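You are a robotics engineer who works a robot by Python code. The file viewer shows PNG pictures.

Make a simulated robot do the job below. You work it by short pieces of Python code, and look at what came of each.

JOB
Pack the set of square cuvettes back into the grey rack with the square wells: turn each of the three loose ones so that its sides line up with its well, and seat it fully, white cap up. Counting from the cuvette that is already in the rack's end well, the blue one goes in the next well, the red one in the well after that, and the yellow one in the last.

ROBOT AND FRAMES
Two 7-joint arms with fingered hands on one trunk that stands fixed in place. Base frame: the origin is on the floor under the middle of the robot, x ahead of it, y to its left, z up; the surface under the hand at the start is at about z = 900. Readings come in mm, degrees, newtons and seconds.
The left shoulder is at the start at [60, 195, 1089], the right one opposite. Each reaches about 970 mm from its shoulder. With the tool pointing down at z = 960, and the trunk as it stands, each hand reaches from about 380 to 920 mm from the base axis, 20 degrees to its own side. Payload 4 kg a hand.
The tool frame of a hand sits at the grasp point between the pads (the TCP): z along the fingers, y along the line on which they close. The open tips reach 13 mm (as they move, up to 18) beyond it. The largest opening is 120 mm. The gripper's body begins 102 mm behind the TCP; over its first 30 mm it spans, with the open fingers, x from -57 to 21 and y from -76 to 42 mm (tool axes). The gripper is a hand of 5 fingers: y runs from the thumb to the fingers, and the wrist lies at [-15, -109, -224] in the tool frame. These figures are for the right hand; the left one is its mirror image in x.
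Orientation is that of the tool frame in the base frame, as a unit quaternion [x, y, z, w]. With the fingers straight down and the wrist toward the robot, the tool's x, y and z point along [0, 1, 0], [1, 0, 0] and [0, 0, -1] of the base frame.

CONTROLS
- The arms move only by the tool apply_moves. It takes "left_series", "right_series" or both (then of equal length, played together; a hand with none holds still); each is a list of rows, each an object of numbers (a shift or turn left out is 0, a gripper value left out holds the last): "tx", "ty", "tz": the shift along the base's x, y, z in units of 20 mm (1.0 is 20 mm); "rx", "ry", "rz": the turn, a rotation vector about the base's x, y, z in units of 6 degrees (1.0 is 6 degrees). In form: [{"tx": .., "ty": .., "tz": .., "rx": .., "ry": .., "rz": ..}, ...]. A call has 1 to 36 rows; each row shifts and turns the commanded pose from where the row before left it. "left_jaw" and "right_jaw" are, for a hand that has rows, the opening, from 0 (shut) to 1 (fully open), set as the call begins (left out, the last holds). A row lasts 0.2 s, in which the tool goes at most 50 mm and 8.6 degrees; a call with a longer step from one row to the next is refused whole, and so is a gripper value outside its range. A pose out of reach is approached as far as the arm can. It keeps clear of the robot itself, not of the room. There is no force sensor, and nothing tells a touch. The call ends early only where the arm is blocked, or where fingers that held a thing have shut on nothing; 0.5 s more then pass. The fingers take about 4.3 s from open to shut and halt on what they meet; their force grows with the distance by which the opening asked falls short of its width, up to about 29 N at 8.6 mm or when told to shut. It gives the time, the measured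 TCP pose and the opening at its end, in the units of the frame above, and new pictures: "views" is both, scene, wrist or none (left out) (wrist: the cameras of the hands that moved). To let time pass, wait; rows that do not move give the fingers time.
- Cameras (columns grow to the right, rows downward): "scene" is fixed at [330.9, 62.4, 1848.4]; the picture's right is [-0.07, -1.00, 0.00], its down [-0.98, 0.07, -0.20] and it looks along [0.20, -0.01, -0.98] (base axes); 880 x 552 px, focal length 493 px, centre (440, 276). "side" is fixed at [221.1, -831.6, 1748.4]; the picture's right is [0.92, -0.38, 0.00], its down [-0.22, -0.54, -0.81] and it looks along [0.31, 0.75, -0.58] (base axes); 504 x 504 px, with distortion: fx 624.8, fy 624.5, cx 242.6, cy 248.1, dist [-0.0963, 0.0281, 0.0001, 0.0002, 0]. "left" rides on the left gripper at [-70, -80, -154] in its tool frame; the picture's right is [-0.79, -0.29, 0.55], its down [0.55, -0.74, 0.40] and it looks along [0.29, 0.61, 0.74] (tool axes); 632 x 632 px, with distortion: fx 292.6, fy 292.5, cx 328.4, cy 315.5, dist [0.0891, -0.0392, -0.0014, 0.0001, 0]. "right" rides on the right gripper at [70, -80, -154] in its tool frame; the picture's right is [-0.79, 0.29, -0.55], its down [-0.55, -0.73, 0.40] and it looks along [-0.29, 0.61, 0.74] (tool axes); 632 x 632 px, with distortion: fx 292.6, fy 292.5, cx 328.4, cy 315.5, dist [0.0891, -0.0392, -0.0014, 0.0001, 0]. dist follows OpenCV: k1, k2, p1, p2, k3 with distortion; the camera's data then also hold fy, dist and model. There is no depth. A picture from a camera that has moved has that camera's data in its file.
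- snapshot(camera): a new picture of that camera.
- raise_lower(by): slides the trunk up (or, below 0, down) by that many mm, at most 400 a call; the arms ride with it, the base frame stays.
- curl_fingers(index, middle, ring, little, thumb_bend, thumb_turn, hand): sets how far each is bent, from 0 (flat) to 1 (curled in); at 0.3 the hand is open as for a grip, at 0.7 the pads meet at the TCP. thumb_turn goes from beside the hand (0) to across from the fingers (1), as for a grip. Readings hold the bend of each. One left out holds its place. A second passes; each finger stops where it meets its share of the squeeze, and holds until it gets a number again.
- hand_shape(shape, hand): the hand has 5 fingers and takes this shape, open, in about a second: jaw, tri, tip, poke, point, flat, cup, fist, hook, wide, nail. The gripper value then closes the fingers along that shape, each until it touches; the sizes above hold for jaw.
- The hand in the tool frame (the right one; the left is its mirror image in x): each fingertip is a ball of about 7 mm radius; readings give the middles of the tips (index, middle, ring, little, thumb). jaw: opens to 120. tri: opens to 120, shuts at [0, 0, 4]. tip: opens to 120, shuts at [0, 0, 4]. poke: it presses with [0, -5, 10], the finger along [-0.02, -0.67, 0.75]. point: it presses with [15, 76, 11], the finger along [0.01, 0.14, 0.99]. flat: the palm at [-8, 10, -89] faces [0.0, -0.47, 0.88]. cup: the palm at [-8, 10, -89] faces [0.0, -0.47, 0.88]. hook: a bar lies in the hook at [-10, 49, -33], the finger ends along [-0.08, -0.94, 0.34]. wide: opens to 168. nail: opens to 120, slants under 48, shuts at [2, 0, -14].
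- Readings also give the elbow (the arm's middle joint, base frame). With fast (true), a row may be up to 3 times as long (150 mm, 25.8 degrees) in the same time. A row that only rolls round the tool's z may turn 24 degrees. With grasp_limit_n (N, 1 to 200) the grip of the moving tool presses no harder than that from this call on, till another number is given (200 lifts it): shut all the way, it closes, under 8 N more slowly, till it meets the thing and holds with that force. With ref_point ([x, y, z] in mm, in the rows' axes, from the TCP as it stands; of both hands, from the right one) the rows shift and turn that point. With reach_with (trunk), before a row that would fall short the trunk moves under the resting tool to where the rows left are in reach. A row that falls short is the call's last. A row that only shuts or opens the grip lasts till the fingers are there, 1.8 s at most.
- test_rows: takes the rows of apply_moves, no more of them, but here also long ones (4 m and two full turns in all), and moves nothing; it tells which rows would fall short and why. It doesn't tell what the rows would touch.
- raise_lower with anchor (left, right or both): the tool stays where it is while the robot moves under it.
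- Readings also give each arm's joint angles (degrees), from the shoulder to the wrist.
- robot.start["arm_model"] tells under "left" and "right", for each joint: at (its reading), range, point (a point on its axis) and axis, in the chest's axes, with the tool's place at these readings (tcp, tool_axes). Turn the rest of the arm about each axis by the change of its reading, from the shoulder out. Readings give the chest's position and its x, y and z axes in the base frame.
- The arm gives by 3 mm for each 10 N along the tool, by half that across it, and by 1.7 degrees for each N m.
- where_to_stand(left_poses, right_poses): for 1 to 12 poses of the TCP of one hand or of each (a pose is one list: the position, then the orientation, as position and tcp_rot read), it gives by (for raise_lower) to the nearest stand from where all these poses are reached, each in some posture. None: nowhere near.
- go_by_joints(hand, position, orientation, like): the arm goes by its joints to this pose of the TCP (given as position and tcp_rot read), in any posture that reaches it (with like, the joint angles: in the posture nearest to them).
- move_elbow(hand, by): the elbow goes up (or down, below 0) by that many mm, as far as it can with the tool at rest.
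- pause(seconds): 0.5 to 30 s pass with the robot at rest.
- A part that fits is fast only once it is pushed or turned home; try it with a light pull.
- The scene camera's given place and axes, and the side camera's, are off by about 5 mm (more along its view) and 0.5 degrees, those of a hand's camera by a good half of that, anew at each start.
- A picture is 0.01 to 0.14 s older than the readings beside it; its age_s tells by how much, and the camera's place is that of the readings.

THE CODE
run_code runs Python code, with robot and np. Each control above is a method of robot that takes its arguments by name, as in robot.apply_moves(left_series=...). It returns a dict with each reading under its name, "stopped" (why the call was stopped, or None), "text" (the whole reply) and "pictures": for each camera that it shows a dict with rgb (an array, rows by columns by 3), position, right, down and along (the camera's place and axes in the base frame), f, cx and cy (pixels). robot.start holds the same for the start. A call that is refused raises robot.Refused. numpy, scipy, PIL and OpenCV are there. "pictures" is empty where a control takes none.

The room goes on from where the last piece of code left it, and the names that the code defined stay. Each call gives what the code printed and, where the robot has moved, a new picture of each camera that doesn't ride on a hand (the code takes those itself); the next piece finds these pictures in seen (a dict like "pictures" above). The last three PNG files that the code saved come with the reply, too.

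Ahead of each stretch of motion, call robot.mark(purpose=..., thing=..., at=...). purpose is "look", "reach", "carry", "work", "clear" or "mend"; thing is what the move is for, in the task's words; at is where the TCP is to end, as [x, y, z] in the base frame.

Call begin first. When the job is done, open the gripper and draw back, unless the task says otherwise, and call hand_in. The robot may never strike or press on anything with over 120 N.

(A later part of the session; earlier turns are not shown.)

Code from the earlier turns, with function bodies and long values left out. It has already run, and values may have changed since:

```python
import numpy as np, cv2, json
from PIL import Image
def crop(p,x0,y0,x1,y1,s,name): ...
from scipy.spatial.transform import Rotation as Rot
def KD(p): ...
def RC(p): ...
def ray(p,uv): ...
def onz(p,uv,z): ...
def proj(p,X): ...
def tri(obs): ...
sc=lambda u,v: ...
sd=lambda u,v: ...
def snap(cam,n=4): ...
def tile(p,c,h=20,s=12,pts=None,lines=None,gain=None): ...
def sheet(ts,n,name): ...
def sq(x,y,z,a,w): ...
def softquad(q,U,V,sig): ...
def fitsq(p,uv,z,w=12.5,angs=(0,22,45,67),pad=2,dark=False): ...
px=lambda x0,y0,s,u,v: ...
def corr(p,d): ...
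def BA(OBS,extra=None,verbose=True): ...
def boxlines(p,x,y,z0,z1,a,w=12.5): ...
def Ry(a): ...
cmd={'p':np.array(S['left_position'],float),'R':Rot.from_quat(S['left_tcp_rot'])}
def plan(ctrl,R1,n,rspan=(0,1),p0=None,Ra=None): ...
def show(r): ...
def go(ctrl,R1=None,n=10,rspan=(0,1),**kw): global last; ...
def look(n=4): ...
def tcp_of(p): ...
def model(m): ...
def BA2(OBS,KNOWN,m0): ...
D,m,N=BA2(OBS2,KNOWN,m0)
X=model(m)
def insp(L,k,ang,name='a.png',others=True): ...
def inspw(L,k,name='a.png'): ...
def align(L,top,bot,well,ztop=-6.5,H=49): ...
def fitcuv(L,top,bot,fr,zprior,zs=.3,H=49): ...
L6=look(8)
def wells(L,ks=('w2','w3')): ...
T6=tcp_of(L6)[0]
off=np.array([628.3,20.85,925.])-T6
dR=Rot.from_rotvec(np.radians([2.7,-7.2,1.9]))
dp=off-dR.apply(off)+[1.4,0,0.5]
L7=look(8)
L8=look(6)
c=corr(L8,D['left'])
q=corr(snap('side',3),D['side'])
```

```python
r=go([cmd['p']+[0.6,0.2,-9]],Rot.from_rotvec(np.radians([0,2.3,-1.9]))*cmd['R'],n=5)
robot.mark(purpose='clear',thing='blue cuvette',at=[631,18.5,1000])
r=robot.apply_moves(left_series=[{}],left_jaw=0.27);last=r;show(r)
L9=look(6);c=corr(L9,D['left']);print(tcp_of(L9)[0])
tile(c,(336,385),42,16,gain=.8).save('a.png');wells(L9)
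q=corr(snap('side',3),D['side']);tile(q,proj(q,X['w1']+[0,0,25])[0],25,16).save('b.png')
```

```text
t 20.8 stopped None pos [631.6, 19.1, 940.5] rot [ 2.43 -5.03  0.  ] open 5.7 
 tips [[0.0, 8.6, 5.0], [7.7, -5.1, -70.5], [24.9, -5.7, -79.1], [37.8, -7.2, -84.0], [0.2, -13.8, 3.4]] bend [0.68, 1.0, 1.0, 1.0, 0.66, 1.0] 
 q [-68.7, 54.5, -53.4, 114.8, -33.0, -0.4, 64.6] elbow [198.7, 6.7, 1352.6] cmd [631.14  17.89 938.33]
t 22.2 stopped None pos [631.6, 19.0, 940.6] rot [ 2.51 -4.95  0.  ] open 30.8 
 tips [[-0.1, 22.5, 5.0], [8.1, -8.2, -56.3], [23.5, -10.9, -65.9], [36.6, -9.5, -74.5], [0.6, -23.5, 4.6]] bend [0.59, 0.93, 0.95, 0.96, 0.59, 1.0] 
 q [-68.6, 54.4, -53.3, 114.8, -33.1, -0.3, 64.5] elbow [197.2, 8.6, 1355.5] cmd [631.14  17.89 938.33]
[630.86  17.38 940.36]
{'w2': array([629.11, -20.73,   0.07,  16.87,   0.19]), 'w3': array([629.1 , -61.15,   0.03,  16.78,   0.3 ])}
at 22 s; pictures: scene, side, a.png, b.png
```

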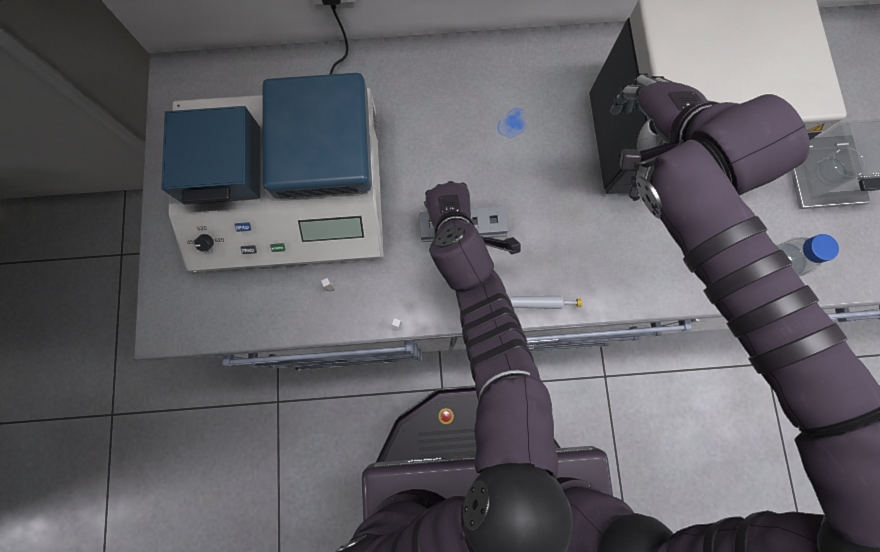

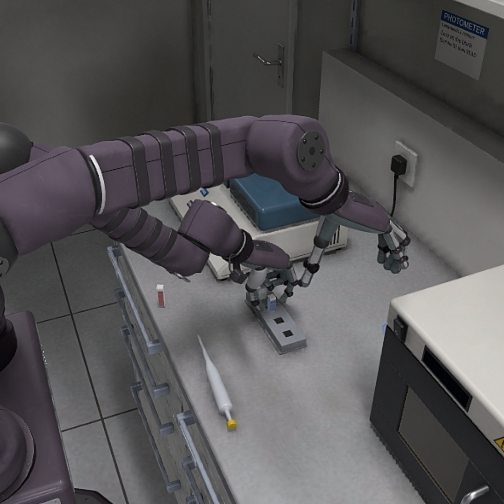

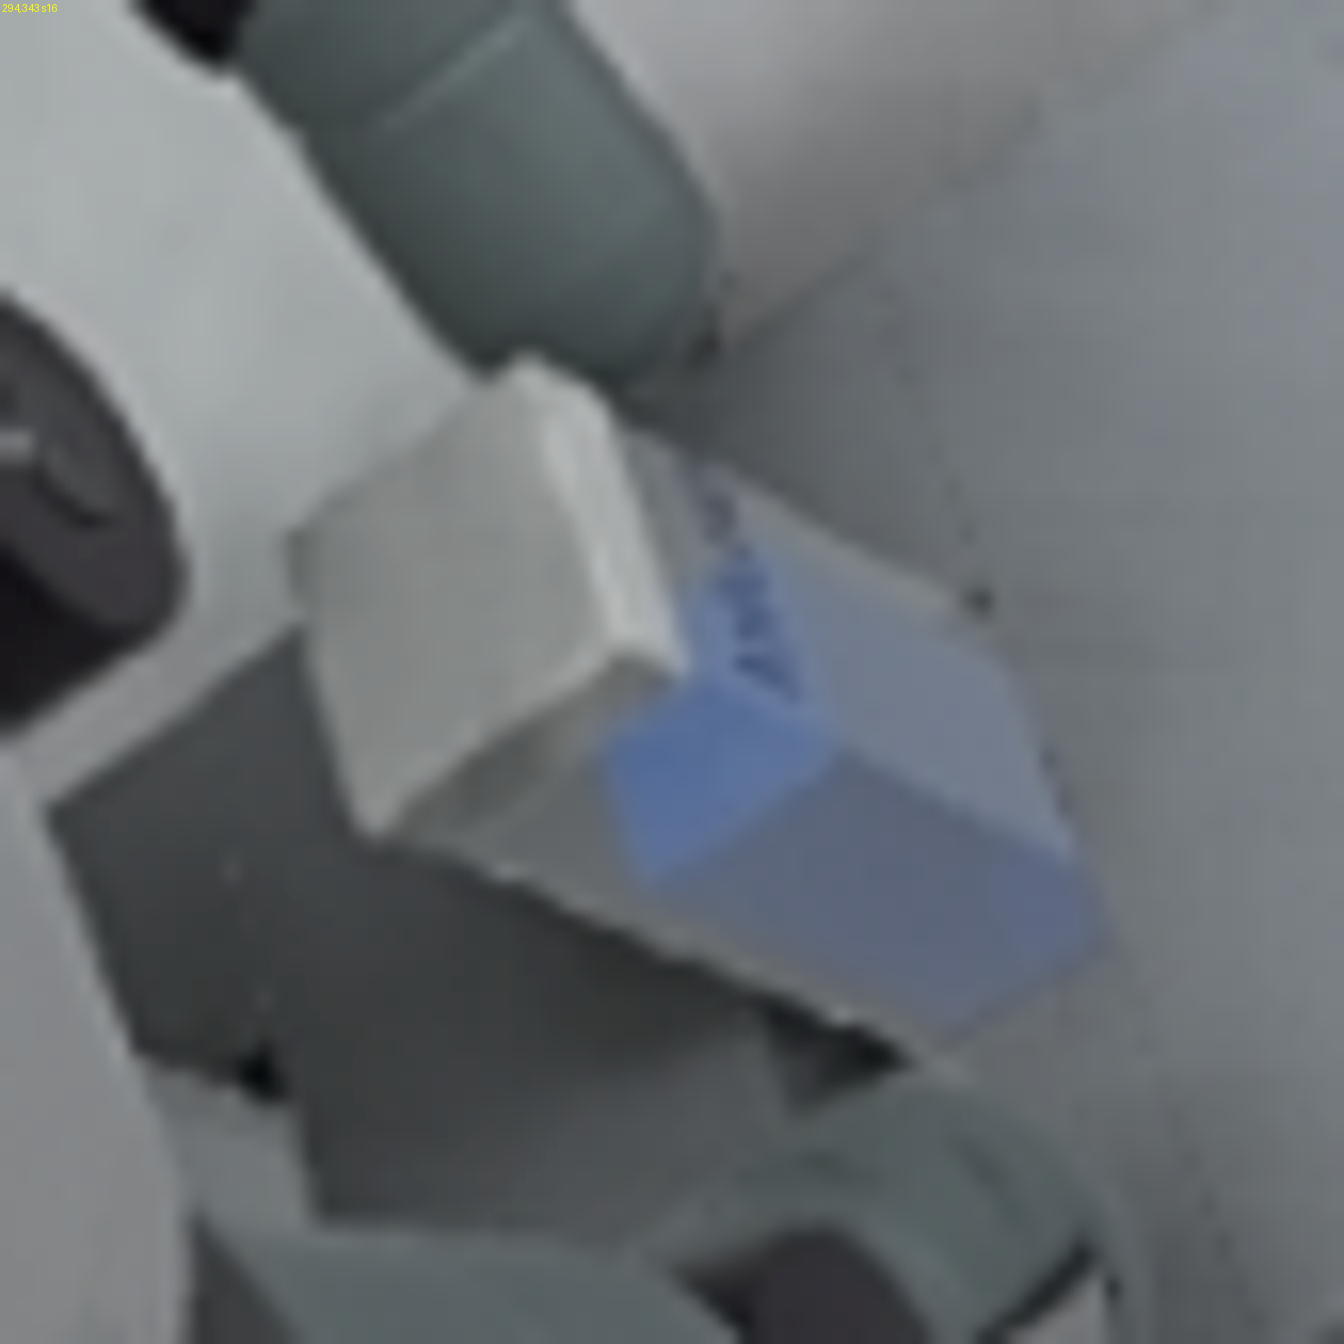

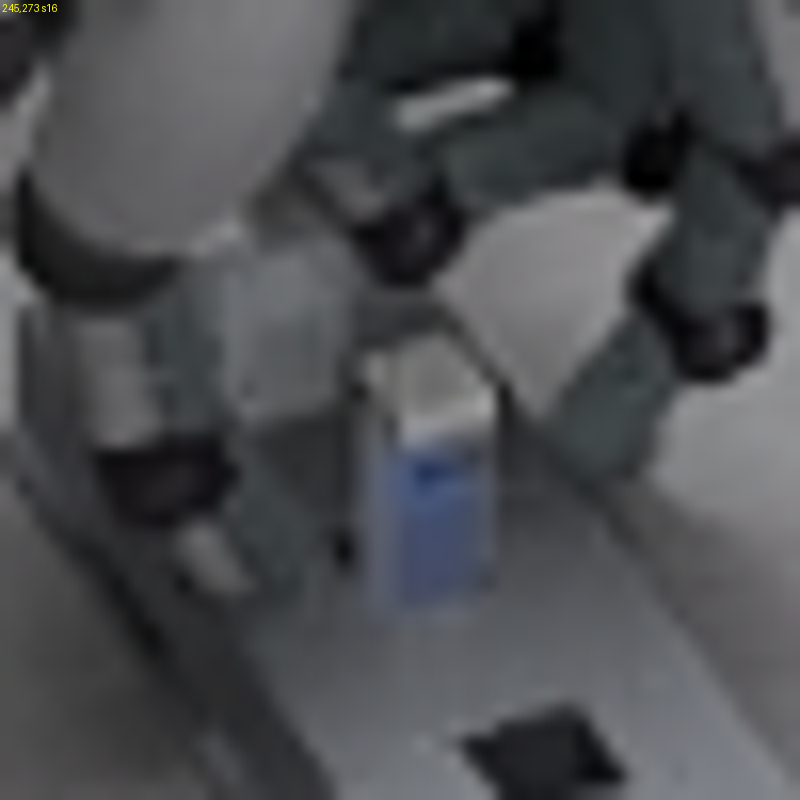

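```python
p0=cmd['p'].copy();tr=np.array([438.5,141.5,978])
rows,Q=plan([[p0[0],p0[1],1060],[tr[0],tr[1],1050],tr],Ry(-23),16,(.2,.9));print(Q)
print(robot.test_rows(left_series=rows+[{'tz':-36/20}])['text'])
print(robot.test_rows(left_series=rows+[{'tz':-36/20},{'tz':3},{'tx':(631-438.5)/20,'ty':(-21-141.5)/20,'rz':23/6},{'tz':-2.8},{'tz':3},{'tx':(523-631)/20,'ty':(269+21)/20,'rz':22/6},{'tz':-3.2},{'tz':3},{'tx':-(523-631)/20,'ty':-(269+61)/20,'rz':-22/6},{'tz':-2.8}])['text'])
```

```text
[[ 631.14   17.89  938.33]
 [ 630.91   18.04  945.57]
 [ 629.44   18.98  957.31]
 [ 625.23   21.68  972.33]
 [ 616.8    27.09  988.62]
 [ 603.63   35.54 1003.74]
 [ 586.47   46.56 1015.94]
 [ 566.62   59.29 1024.56]
 [ 545.35   72.94 1029.59]
 [ 523.7    86.83 1031.22]
 [ 502.6   100.37 1029.68]
 [ 482.95  112.98 1025.14]
 [ 465.7   124.05 1017.74]
 [ 451.97  132.86 1007.76]
 [ 443.01  138.6   996.1 ]
 [ 439.17  141.07  985.19]
 [ 438.5   141.5   978.  ]]
every row is in reach
left fingertips at the last pose, as now bent (base frame): [[459.0, 133.0, 938.0], [434.0, 152.0, 999.0], [437.0, 168.0, 1009.0], [443.0, 180.0, 1017.0], [415.0, 151.0, 939.0]]
every row is in reach
left fingertips at the last pose, as now bent (base frame): [[653.0, -61.0, 942.0], [623.0, -53.0, 1003.0], [619.0, -37.0, 1013.0], [620.0, -24.0, 1021.0], [606.0, -61.0, 943.0]]
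at 22 s; pictures: scene, side
```

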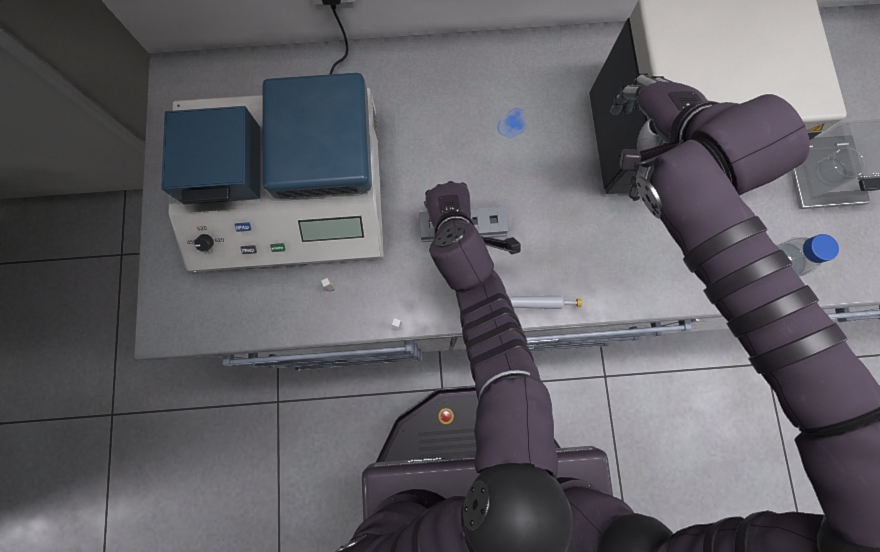

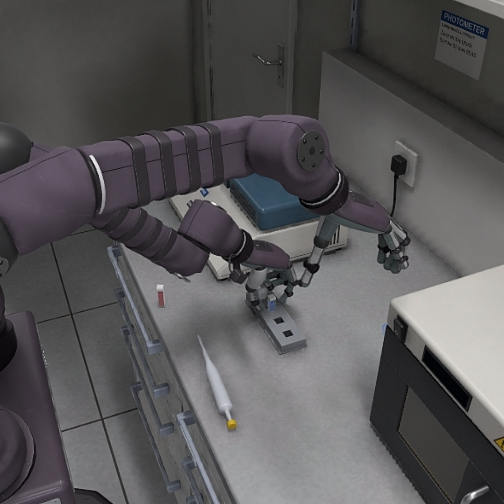

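```python
robot.mark(purpose='reach',thing='red cuvette',at=[437.5,141,942.5])
r=go([[p0[0],p0[1],1010],[p0[0],p0[1],1040],[tr[0],tr[1],1040],tr],Ry(-23),17,(.2,.9))
L10=look();insp(L10,'red',-23,others=['side'])
def capintool(L,k):
    c=corr(L,D['left']);t,u,e=fitsq(c,proj(c,X[k])[0],m[6]);T,R=tcp_of(L);print(t,u,e,'in tool',R.inv().apply(np.r_[t[:2],m[6]]-T))
capintool(L10,'red')
Image.fromarray(L10['rgb']).resize((1264,1264),Image.BICUBIC).save('c.png')
```

```text
t 26.8 stopped None pos [438.7, 140.7, 978.7] rot [  0.16  -0.16 -23.16] open 30.8 
 tips [[-0.1, 22.5, 5.0], [9.2, -7.3, -56.4], [23.5, -10.9, -65.9], [36.6, -9.5, -74.5], [0.6, -23.5, 4.6]] bend [0.59, 0.93, 0.95, 0.96, 0.59, 1.0] 
 q [-111.9, 11.9, -96.8, 147.1, -25.0, 3.0, 13.7] elbow [68.4, 240.7, 1437.8] cmd [438.5 141.5 978. ]
cam tcp [438.34 140.79 979.49] [  0.19  -0.07 -23.12]
[438.3  140.48 -23.69  13.42   0.72] [359.04 394.48] 10.975817477675314 in tool [-0.41  0.06 31.28]
at 27 s; pictures: scene, side, a.png, c.png
```

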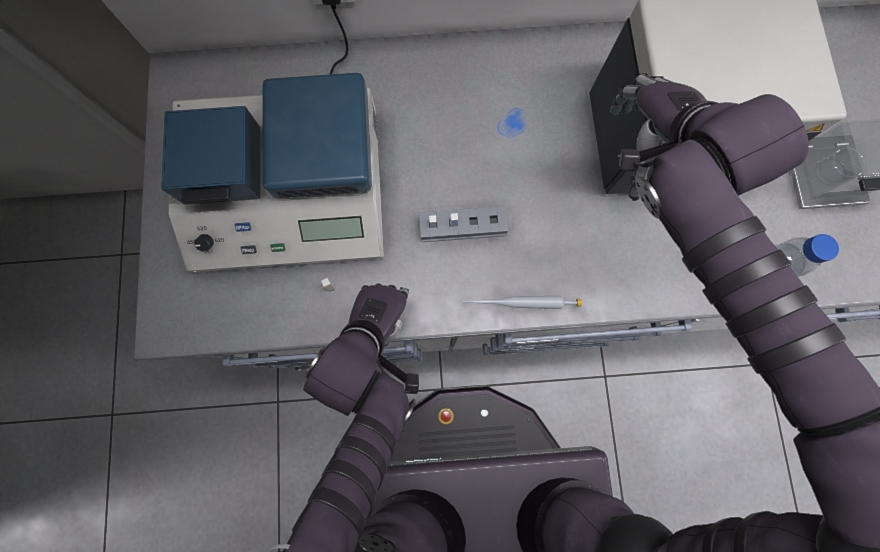

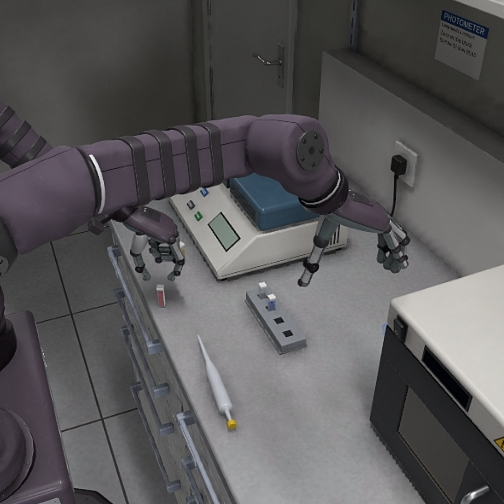

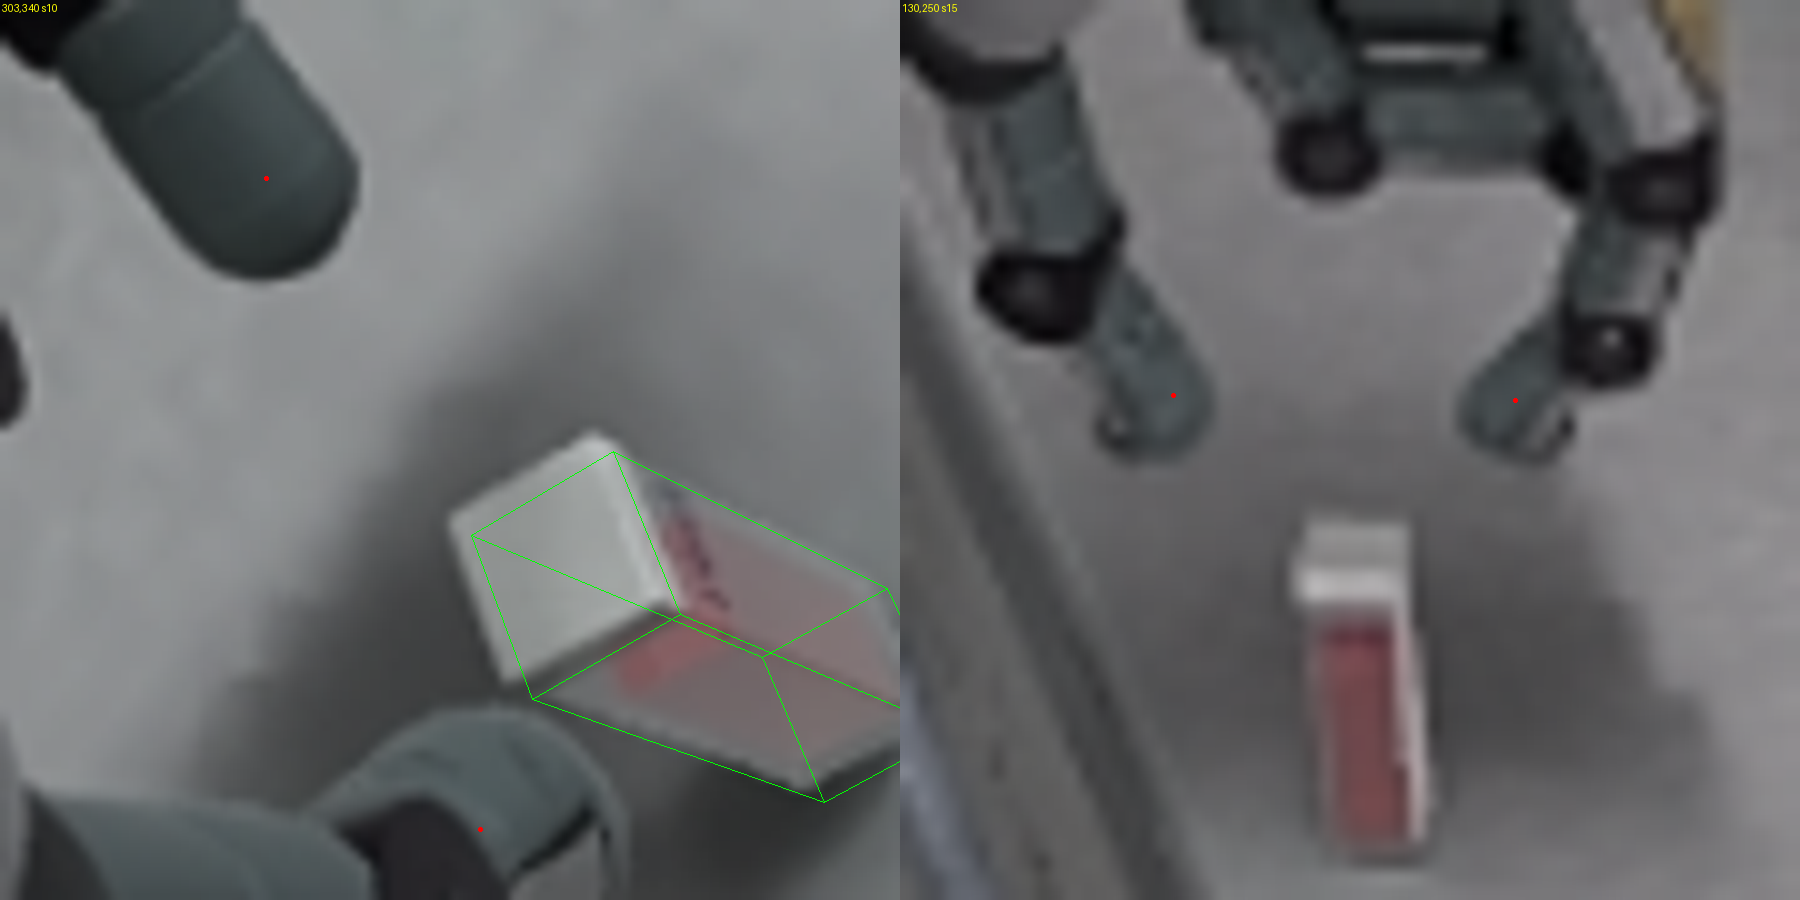

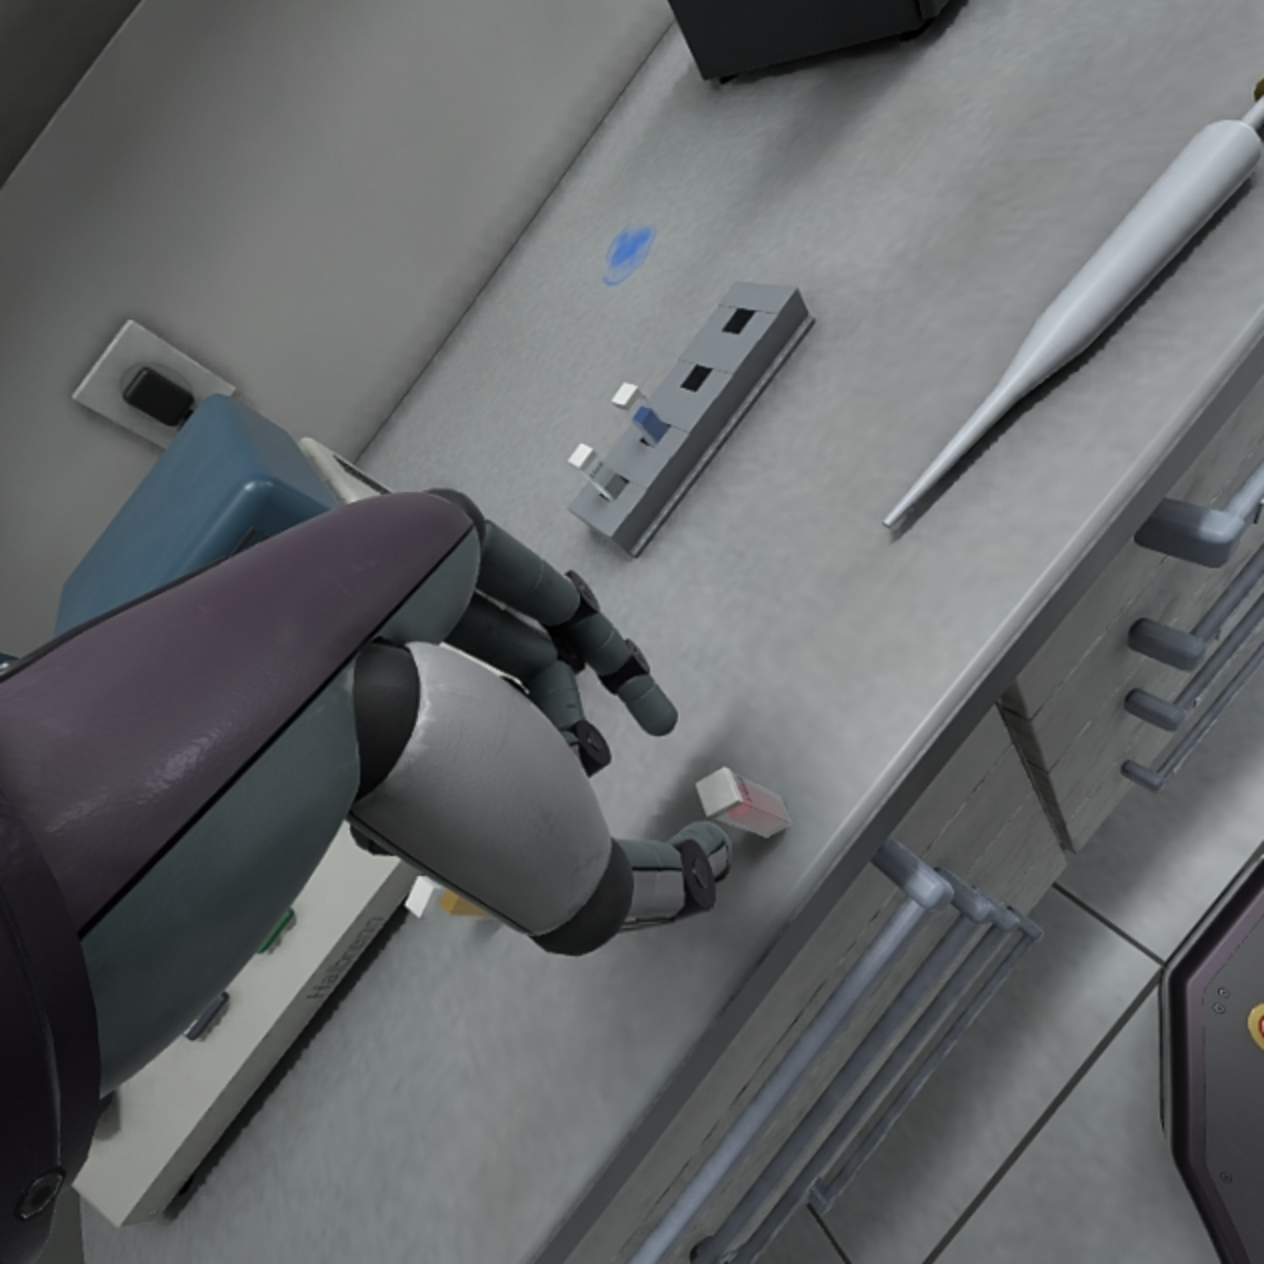

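```python
sc2=corr(snap('scene',3),D['scene']);sd2=corr(snap('side',3),D['side']);c=corr(L10,D['left'])
for k in ['w0','w1']:
    ob=[]
    for q in [sc2,sd2,c]:
        t,u,e=fitsq(q,proj(q,X[k]+[0,0,31])[0],953.3);ob.append((q,u));print(k,t)
    print(k,tri(ob))
print(robot.test_rows(left_series=plan([cmd['p']+[.3,-.1,-36]],cmd['R'],7)[0])['text'])
r=go([cmd['p']+[.3,-.1,-36]],n=7);print(r['chest position'])
L11=look();insp(L11,'red',-23,others=['side']);capintool(L11,'red')
```

```text
w0 [628.9   60.42  -1.81  12.9    0.16]
w0 [628.79  60.62  -1.14  13.57   0.42]
w0 [633.6   59.52   0.05  12.94   0.39]
w0 (array([628.57,  60.03, 955.13]), [np.float64(0.48), np.float64(1.03), np.float64(1.06)])
w1 [629.96  19.03   1.97  13.01   0.28]
w1 [629.92  19.23   0.35  13.29   0.41]
w1 [634.57  17.42   2.16  12.93   0.35]
w1 (array([629.64,  18.63, 955.12]), [np.float64(0.55), np.float64(0.96), np.float64(1.0)])
every row is in reach
left fingertips at the last pose, as now bent (base frame): [[459.0, 133.0, 938.0], [435.0, 153.0, 999.0], [437.0, 168.0, 1009.0], [443.0, 180.0, 1017.0], [416.0, 151.0, 939.0]]
t 28.7 stopped None pos [437.6, 141.3, 943.7] rot [  0.16  -0.16 -23.16] open 30.8 
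 tips [[-0.1, 22.5, 5.0], [9.2, -7.3, -56.4], [23.5, -10.9, -65.9], [36.6, -9.5, -74.5], [0.6, -23.5, 4.6]] bend [0.59, 0.93, 0.95, 0.96, 0.59, 1.0] 
 q [-87.0, 14.7, -73.4, 147.9, -15.6, -4.1, 4.8] elbow [101.2, 219.7, 1439.1] cmd [438.8 141.4 942. ]
[0.6, -1.1, 1089.2]
cam tcp [436.2  141.15 943.12] [  0.16   0.02 -23.13]
[436.51 138.86 -28.    12.24   0.71] [332.62 379.49] 18.95789643860519 in tool [-1.97  1.18 -5.09]
at 29 s; pictures: scene, side, a.png
```

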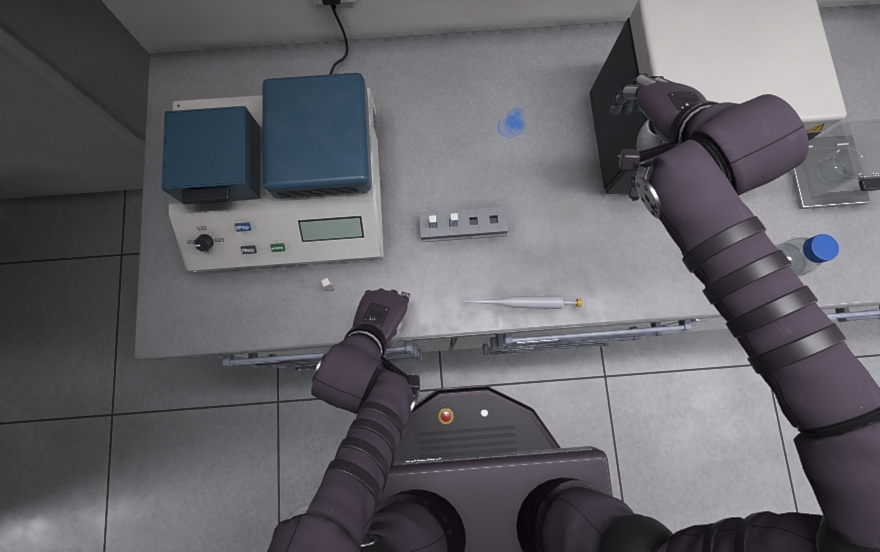

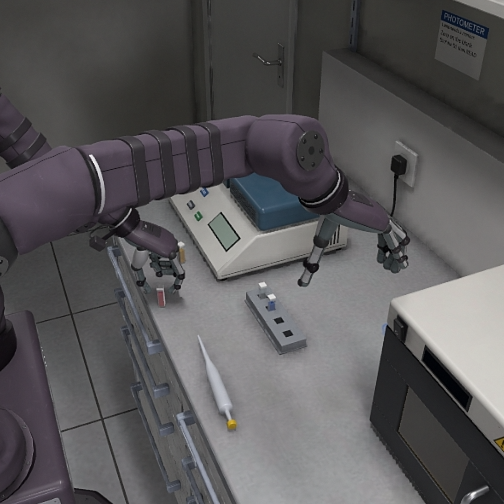

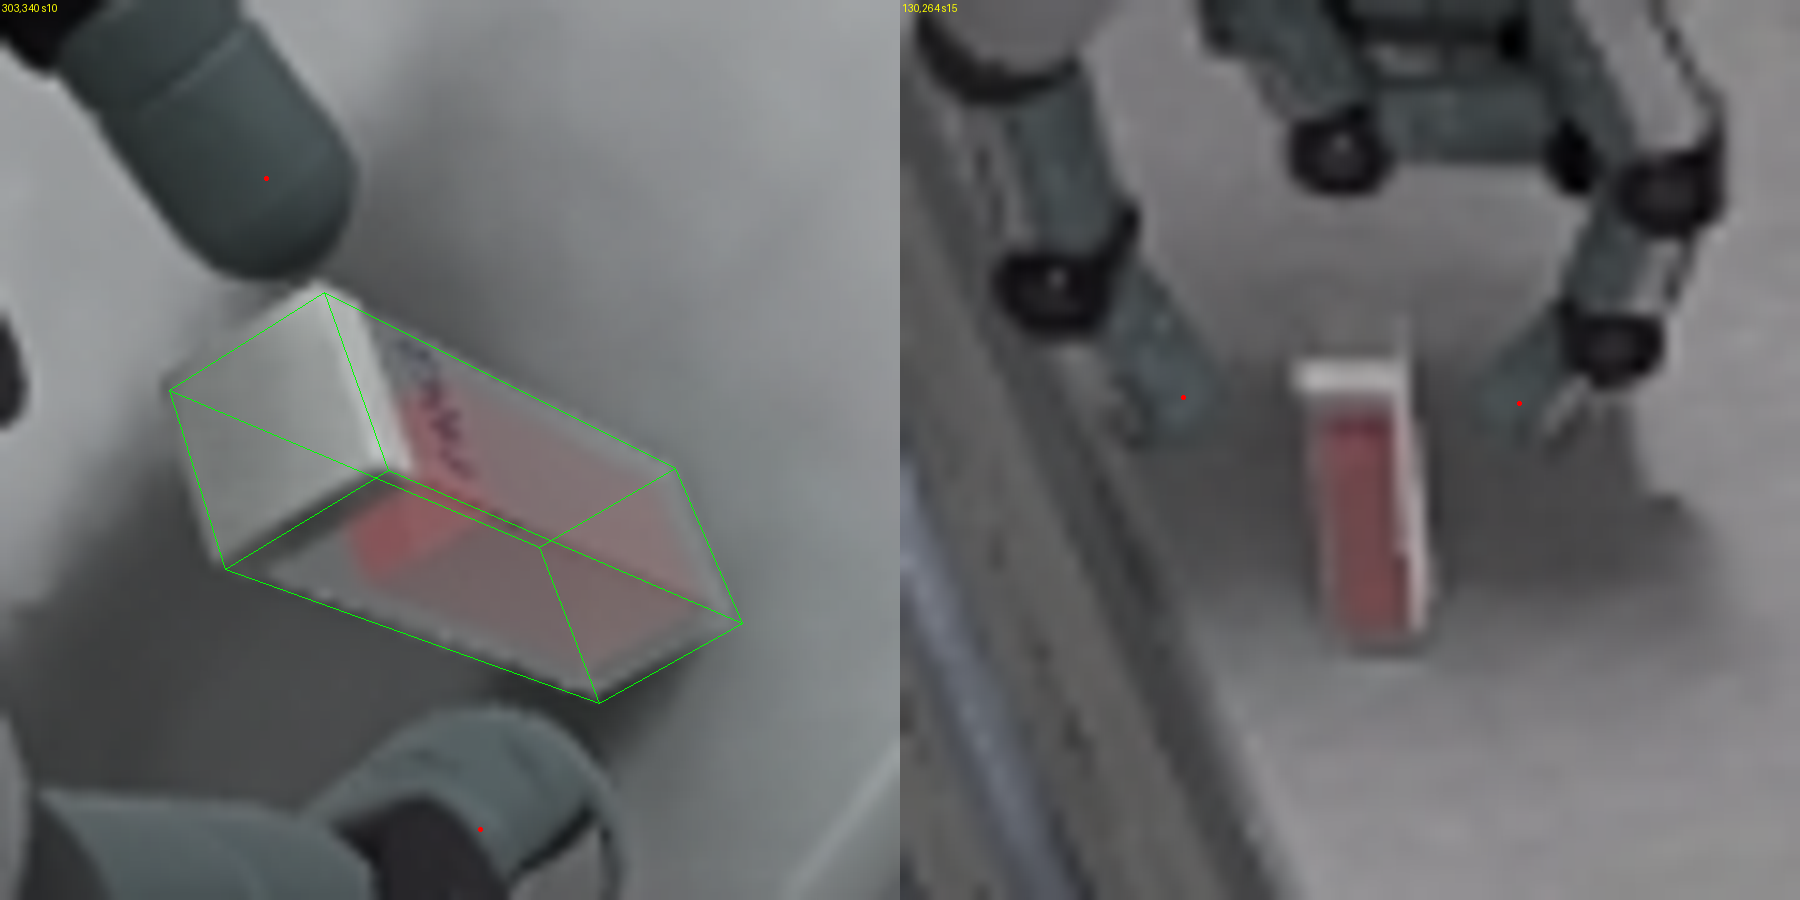

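```python
d=np.array([1.7,-0.6,-0.3])
r=robot.apply_moves(left_series=[dict(tx=d[0]/20,ty=d[1]/20,tz=d[2]/20)]+[{}]*7,left_jaw=0,grasp_limit_n=7);last=r;cmd['p']=cmd['p']+d;show(r)
L12=look();insp(L12,'red',-23,others=['side'])
```

```text
t 30.9 stopped None pos [437.7, 142.2, 943.3] rot [  0.16  -0.16 -23.16] open 8.1 
 tips [[-0.5, 9.2, 5.5], [8.7, -5.7, -69.5], [24.4, -8.2, -77.4], [36.6, -7.1, -83.4], [0.0, -12.6, 2.4]] bend [0.68, 1.0, 1.0, 1.0, 0.66, 1.0] 
 q [-86.4, 14.8, -72.8, 147.7, -15.7, -4.1, 4.9] elbow [102.9, 216.4, 1442.5] cmd [440.5 140.8 941.7]
cam tcp [437.28 140.88 943.44] [  0.18   0.02 -23.08]
at 31 s; pictures: scene, side, a.png
```

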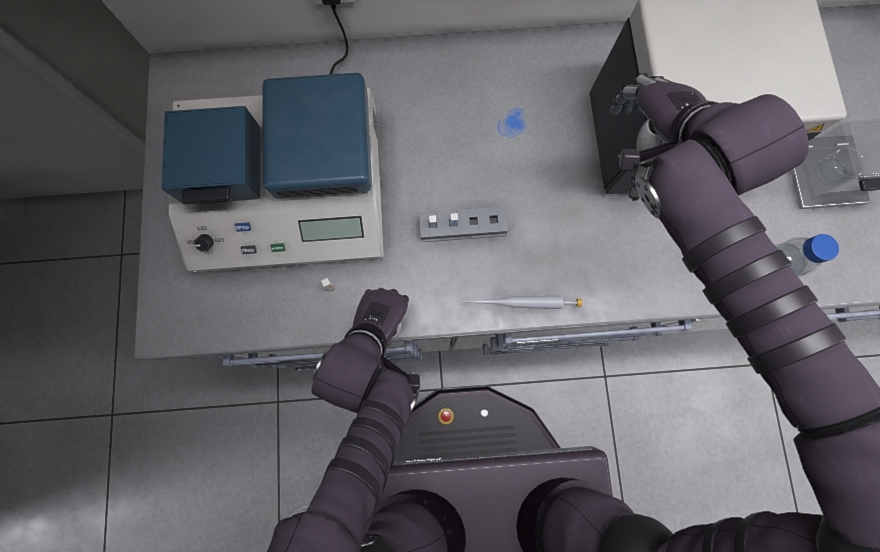

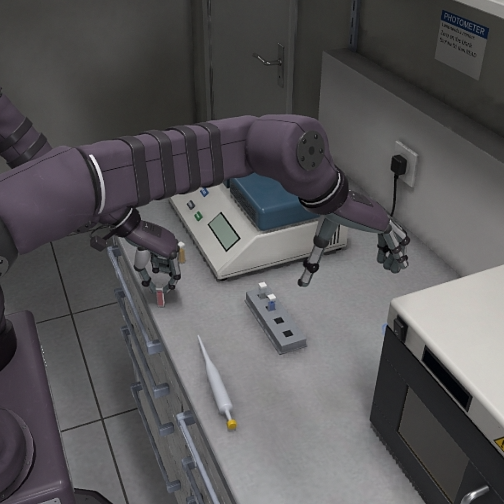

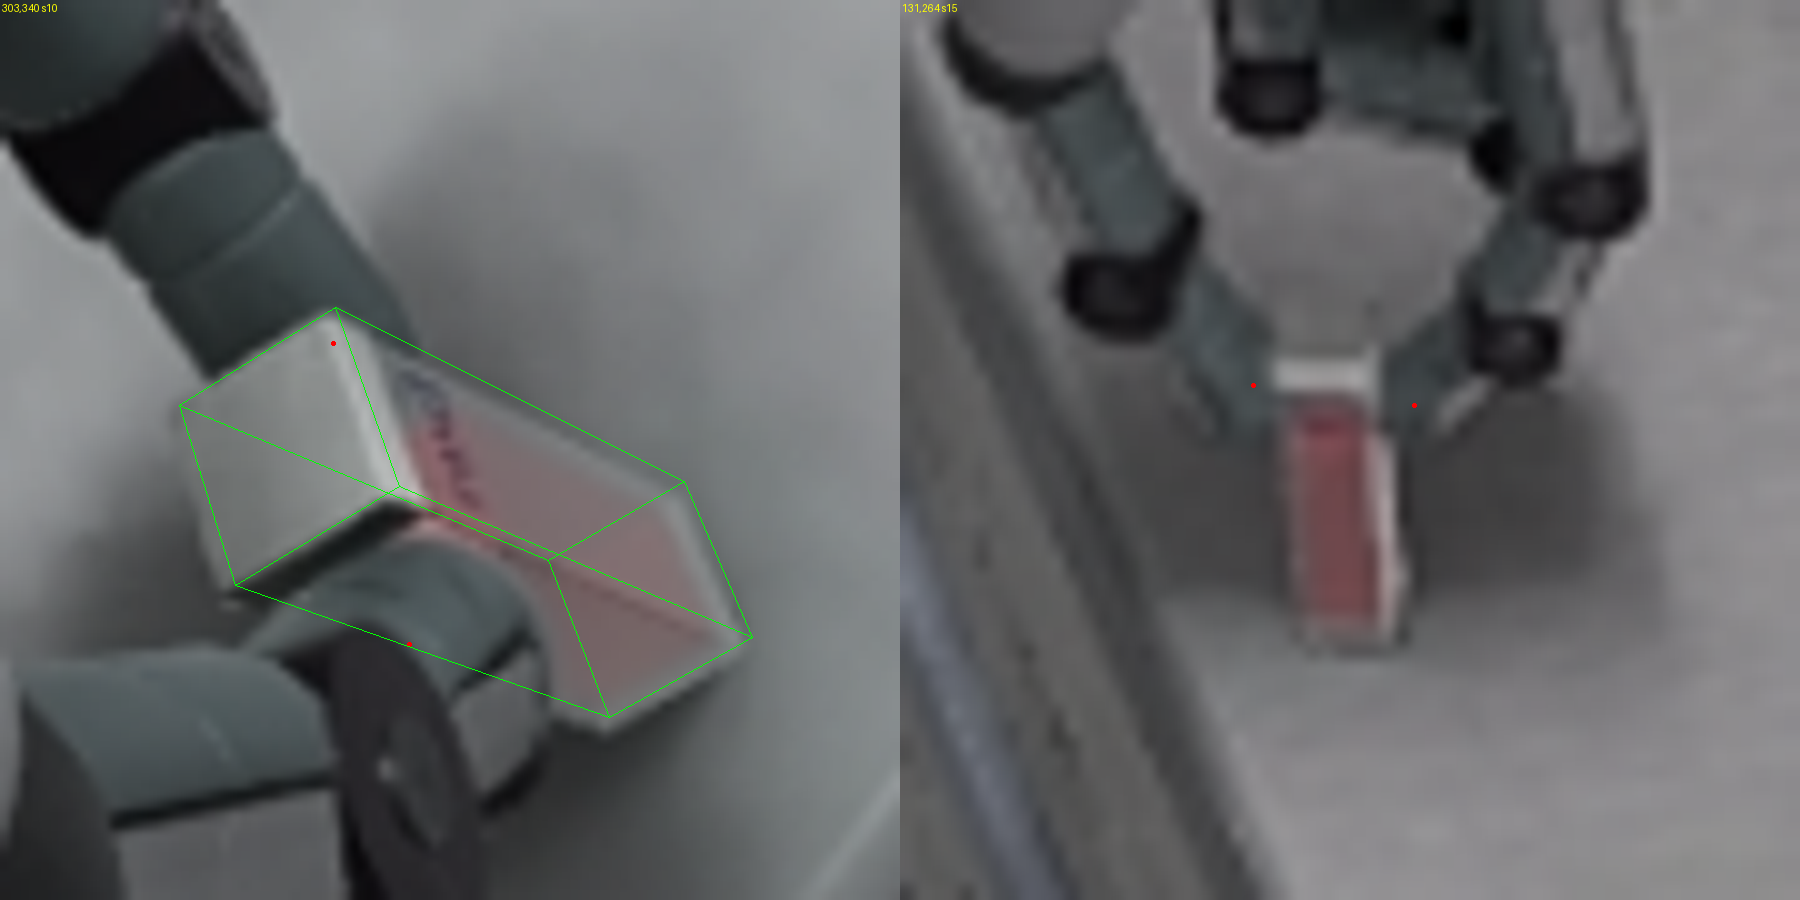

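```python
robot.mark(purpose='carry',thing='red cuvette',at=[630.5,-20,948])
p0=cmd['p'].copy();tr=np.array([631.4,-20.6,969.5])
r=go([[p0[0]+5,p0[1],1010],[tr[0],tr[1],1035],[tr[0],tr[1],1005],tr],Ry(0),19,(.12,.85))
L13=look(8);O13=inspw(L13,'w2');wells(L13,['w3'])
```

```text
t 35.2 stopped None pos [631.9, -20.8, 970.5] rot [ 0.24 -0.41 -0.16] open 8.0 
 tips [[-0.5, 9.2, 5.5], [7.7, -5.0, -69.7], [24.0, -5.5, -78.2], [37.7, -7.3, -83.8], [0.0, -12.6, 2.4]] bend [0.68, 1.0, 1.0, 1.0, 0.66, 1.0] 
 q [-67.9, 53.3, -50.0, 100.1, 3.7, 17.5, 29.5] elbow [199.6, 10.6, 1357.2] cmd [631.4 -20.6 969.5]
cam tcp [630.99 -21.62 970.  ] [ 0.18 -0.19 -0.22]
{'w3': array([628.23, -60.24,   0.16,  16.76,   0.23])}
at 35 s; pictures: scene, side, a.png, b.png
```

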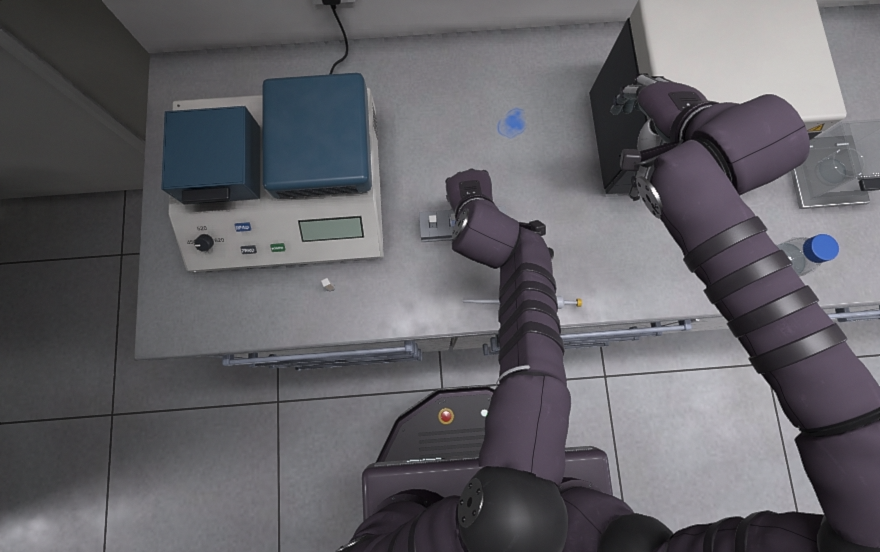

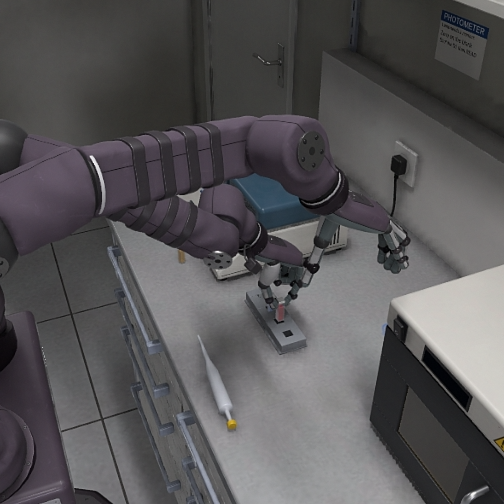

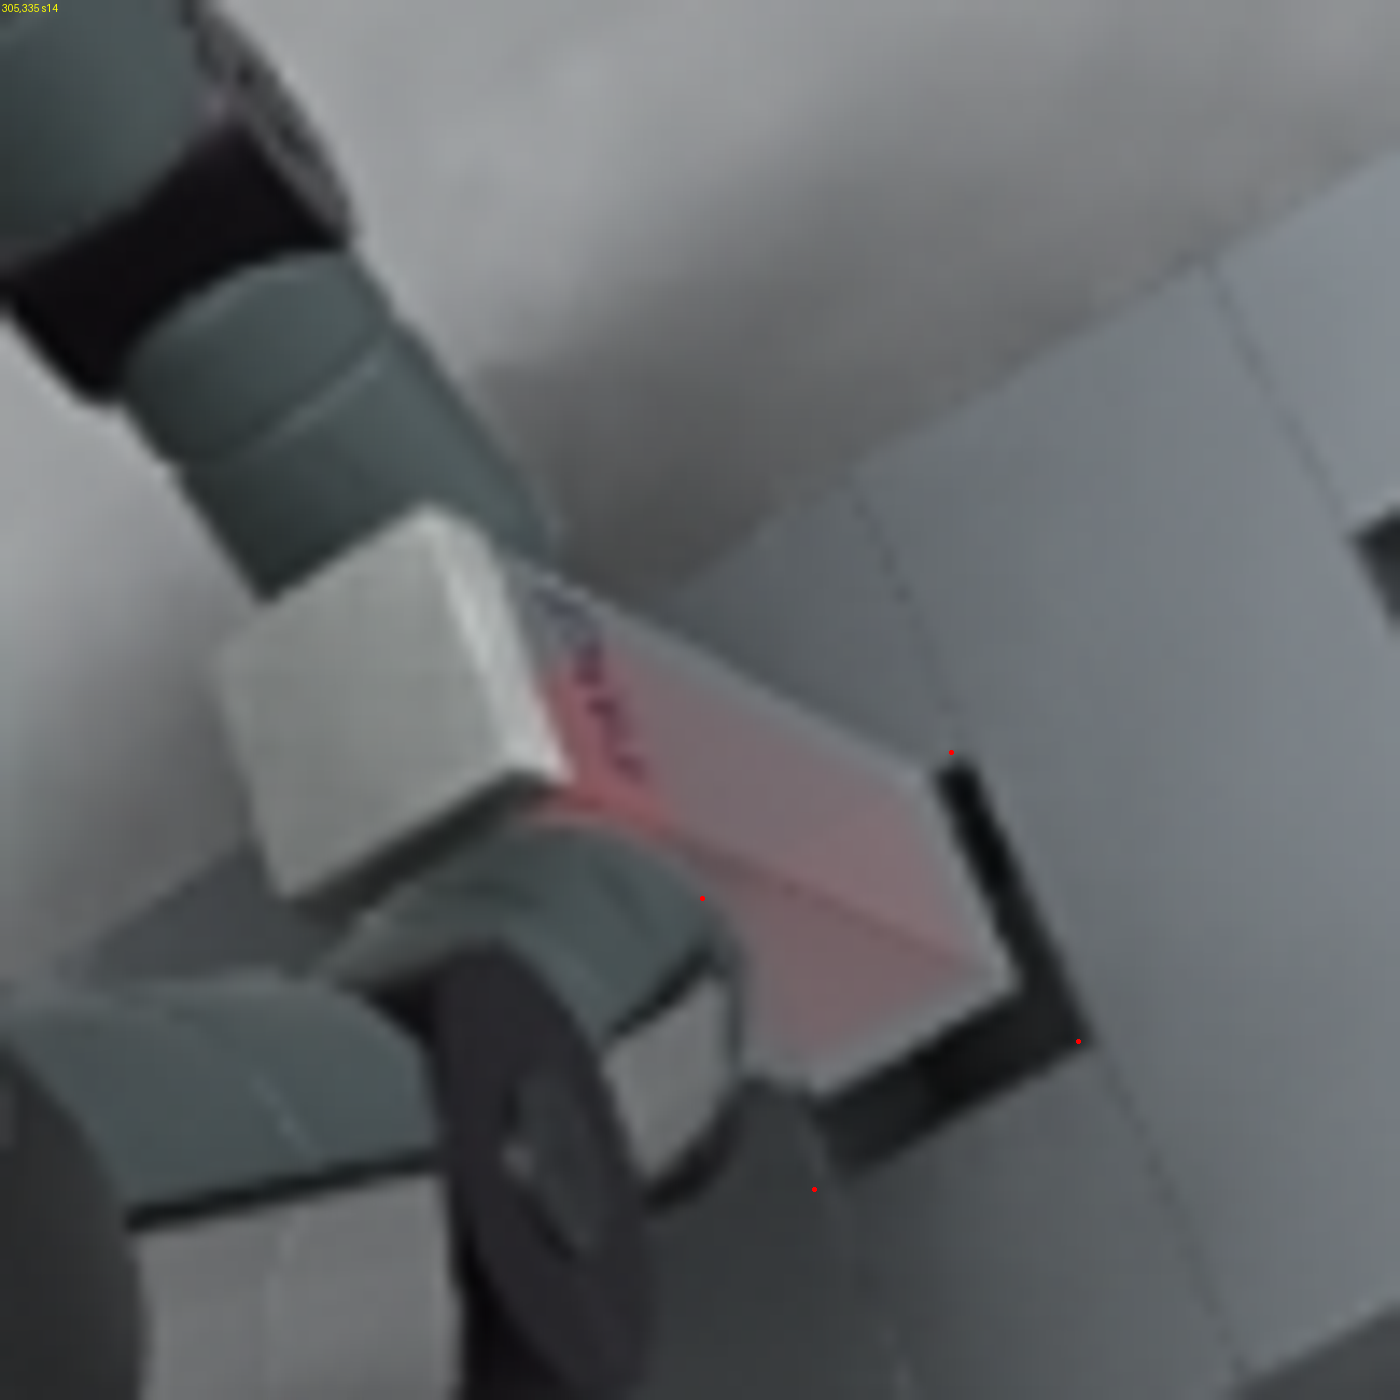

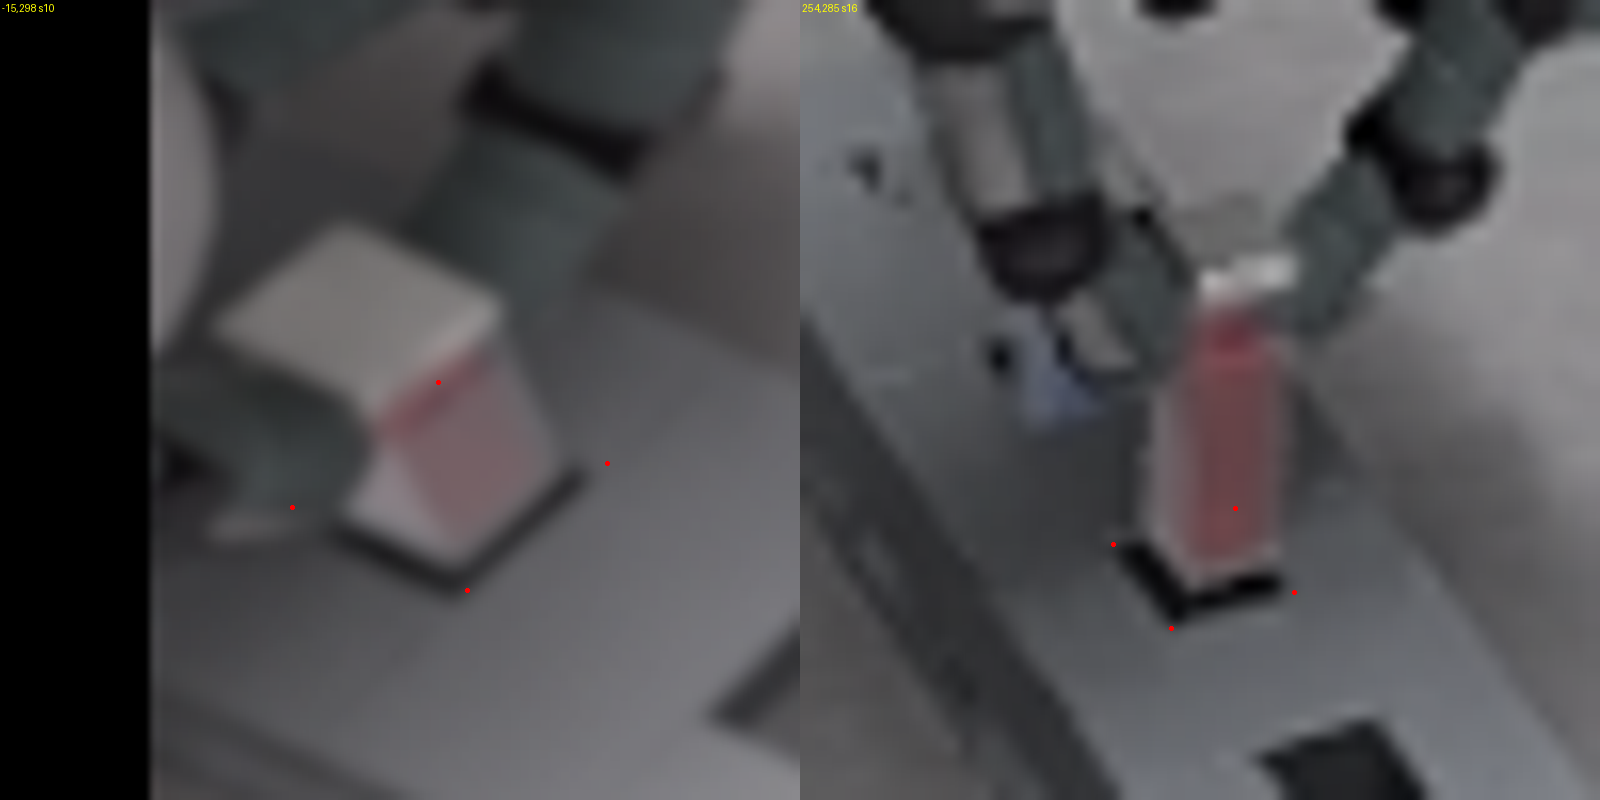

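```python
for zt in [-4.5,-5.5,-6.5]:
    d=align(L13,dict(FL=(205,645),FR=(427,503),NR=(522,768),NL=(285,908)),dict(FR=(925,762),NR=(1022,985),NL=(812,1100)),dict(FR=(968,752),NR=(1095,1042),NL=(845,1185)),ztop=zt)
def rel(L,a,b,others):
    # foot corner against the well corner, seen in several cameras
    A=np.zeros((3,3));B=np.zeros(3);rs=[]
    for p,fr,f,w in [(corr(L,D['left']),(305,335,14),a,b)]+others:
        W=onz(p,px(*fr,*w),m[12]);o,d=ray(p,px(*fr,*f));o=o-W;M=np.eye(3)-np.outer(d,d);A+=M;B+=M@o
        print([ (o+d*(z-o[2])/d[2]) for z in (2,4,6)])
    print('NR corner offset',np.linalg.solve(A,B))
rel(L13,(1022,985),(1095,1042),[(O13['right'],(-15,298,10),(452,573),(455,602)),(O13['side'],(254,285,16),(395,590),(378,627))])
```

```text
top [630.3  -20.52 974.53] rot [ 0.02  0.58 -0.3 ] w [12.93 12.76] bottom [629.81 -20.51 925.54] cost 1.7878566109254275
{'FR': array([636.63, -28.42, 922.66]), 'NR': array([620.12, -28.4 , 922.66]), 'NL': array([619.93, -12.75, 922.66])}
well [628.28 -20.59 922.66] shift [-1.53 -0.08 -2.87]
top [629.77 -21.01 975.53] rot [ 0.16  0.42 -0.3 ] w [12.85 12.71] bottom [629.42 -20.88 926.53] cost 1.3984819815550518
{'FR': array([636.63, -28.42, 922.66]), 'NR': array([620.12, -28.4 , 922.66]), 'NL': array([619.93, -12.75, 922.66])}
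well [628.28 -20.59 922.66] shift [-1.14  0.29 -3.87]
top [629.25 -21.51 976.52] rot [ 0.3   0.26 -0.3 ] w [12.77 12.66] bottom [629.02 -21.24 927.52] cost 1.091616633845488
{'FR': array([636.63, -28.42, 922.66]), 'NR': array([620.12, -28.4 , 922.66]), 'NL': array([619.93, -12.75, 922.66])}
well [628.28 -20.59 922.66] shift [-0.75  0.66 -4.86]
[array([3.57, 1.71, 2.  ]), array([2.83, 1.02, 4.  ]), array([2.09, 0.34, 6.  ])]
[array([1.96, 1.59, 2.  ]), array([1.62, 0.98, 4.  ]), array([1.28, 0.36, 6.  ])]
[array([3.74, 3.23, 2.  ]), array([2.76, 1.27, 4.  ]), array([ 1.77, -0.69,  6.  ])]
NR corner offset [2.03 0.52 5.09]
at 35 s; pictures: none, as the robot has not moved
```

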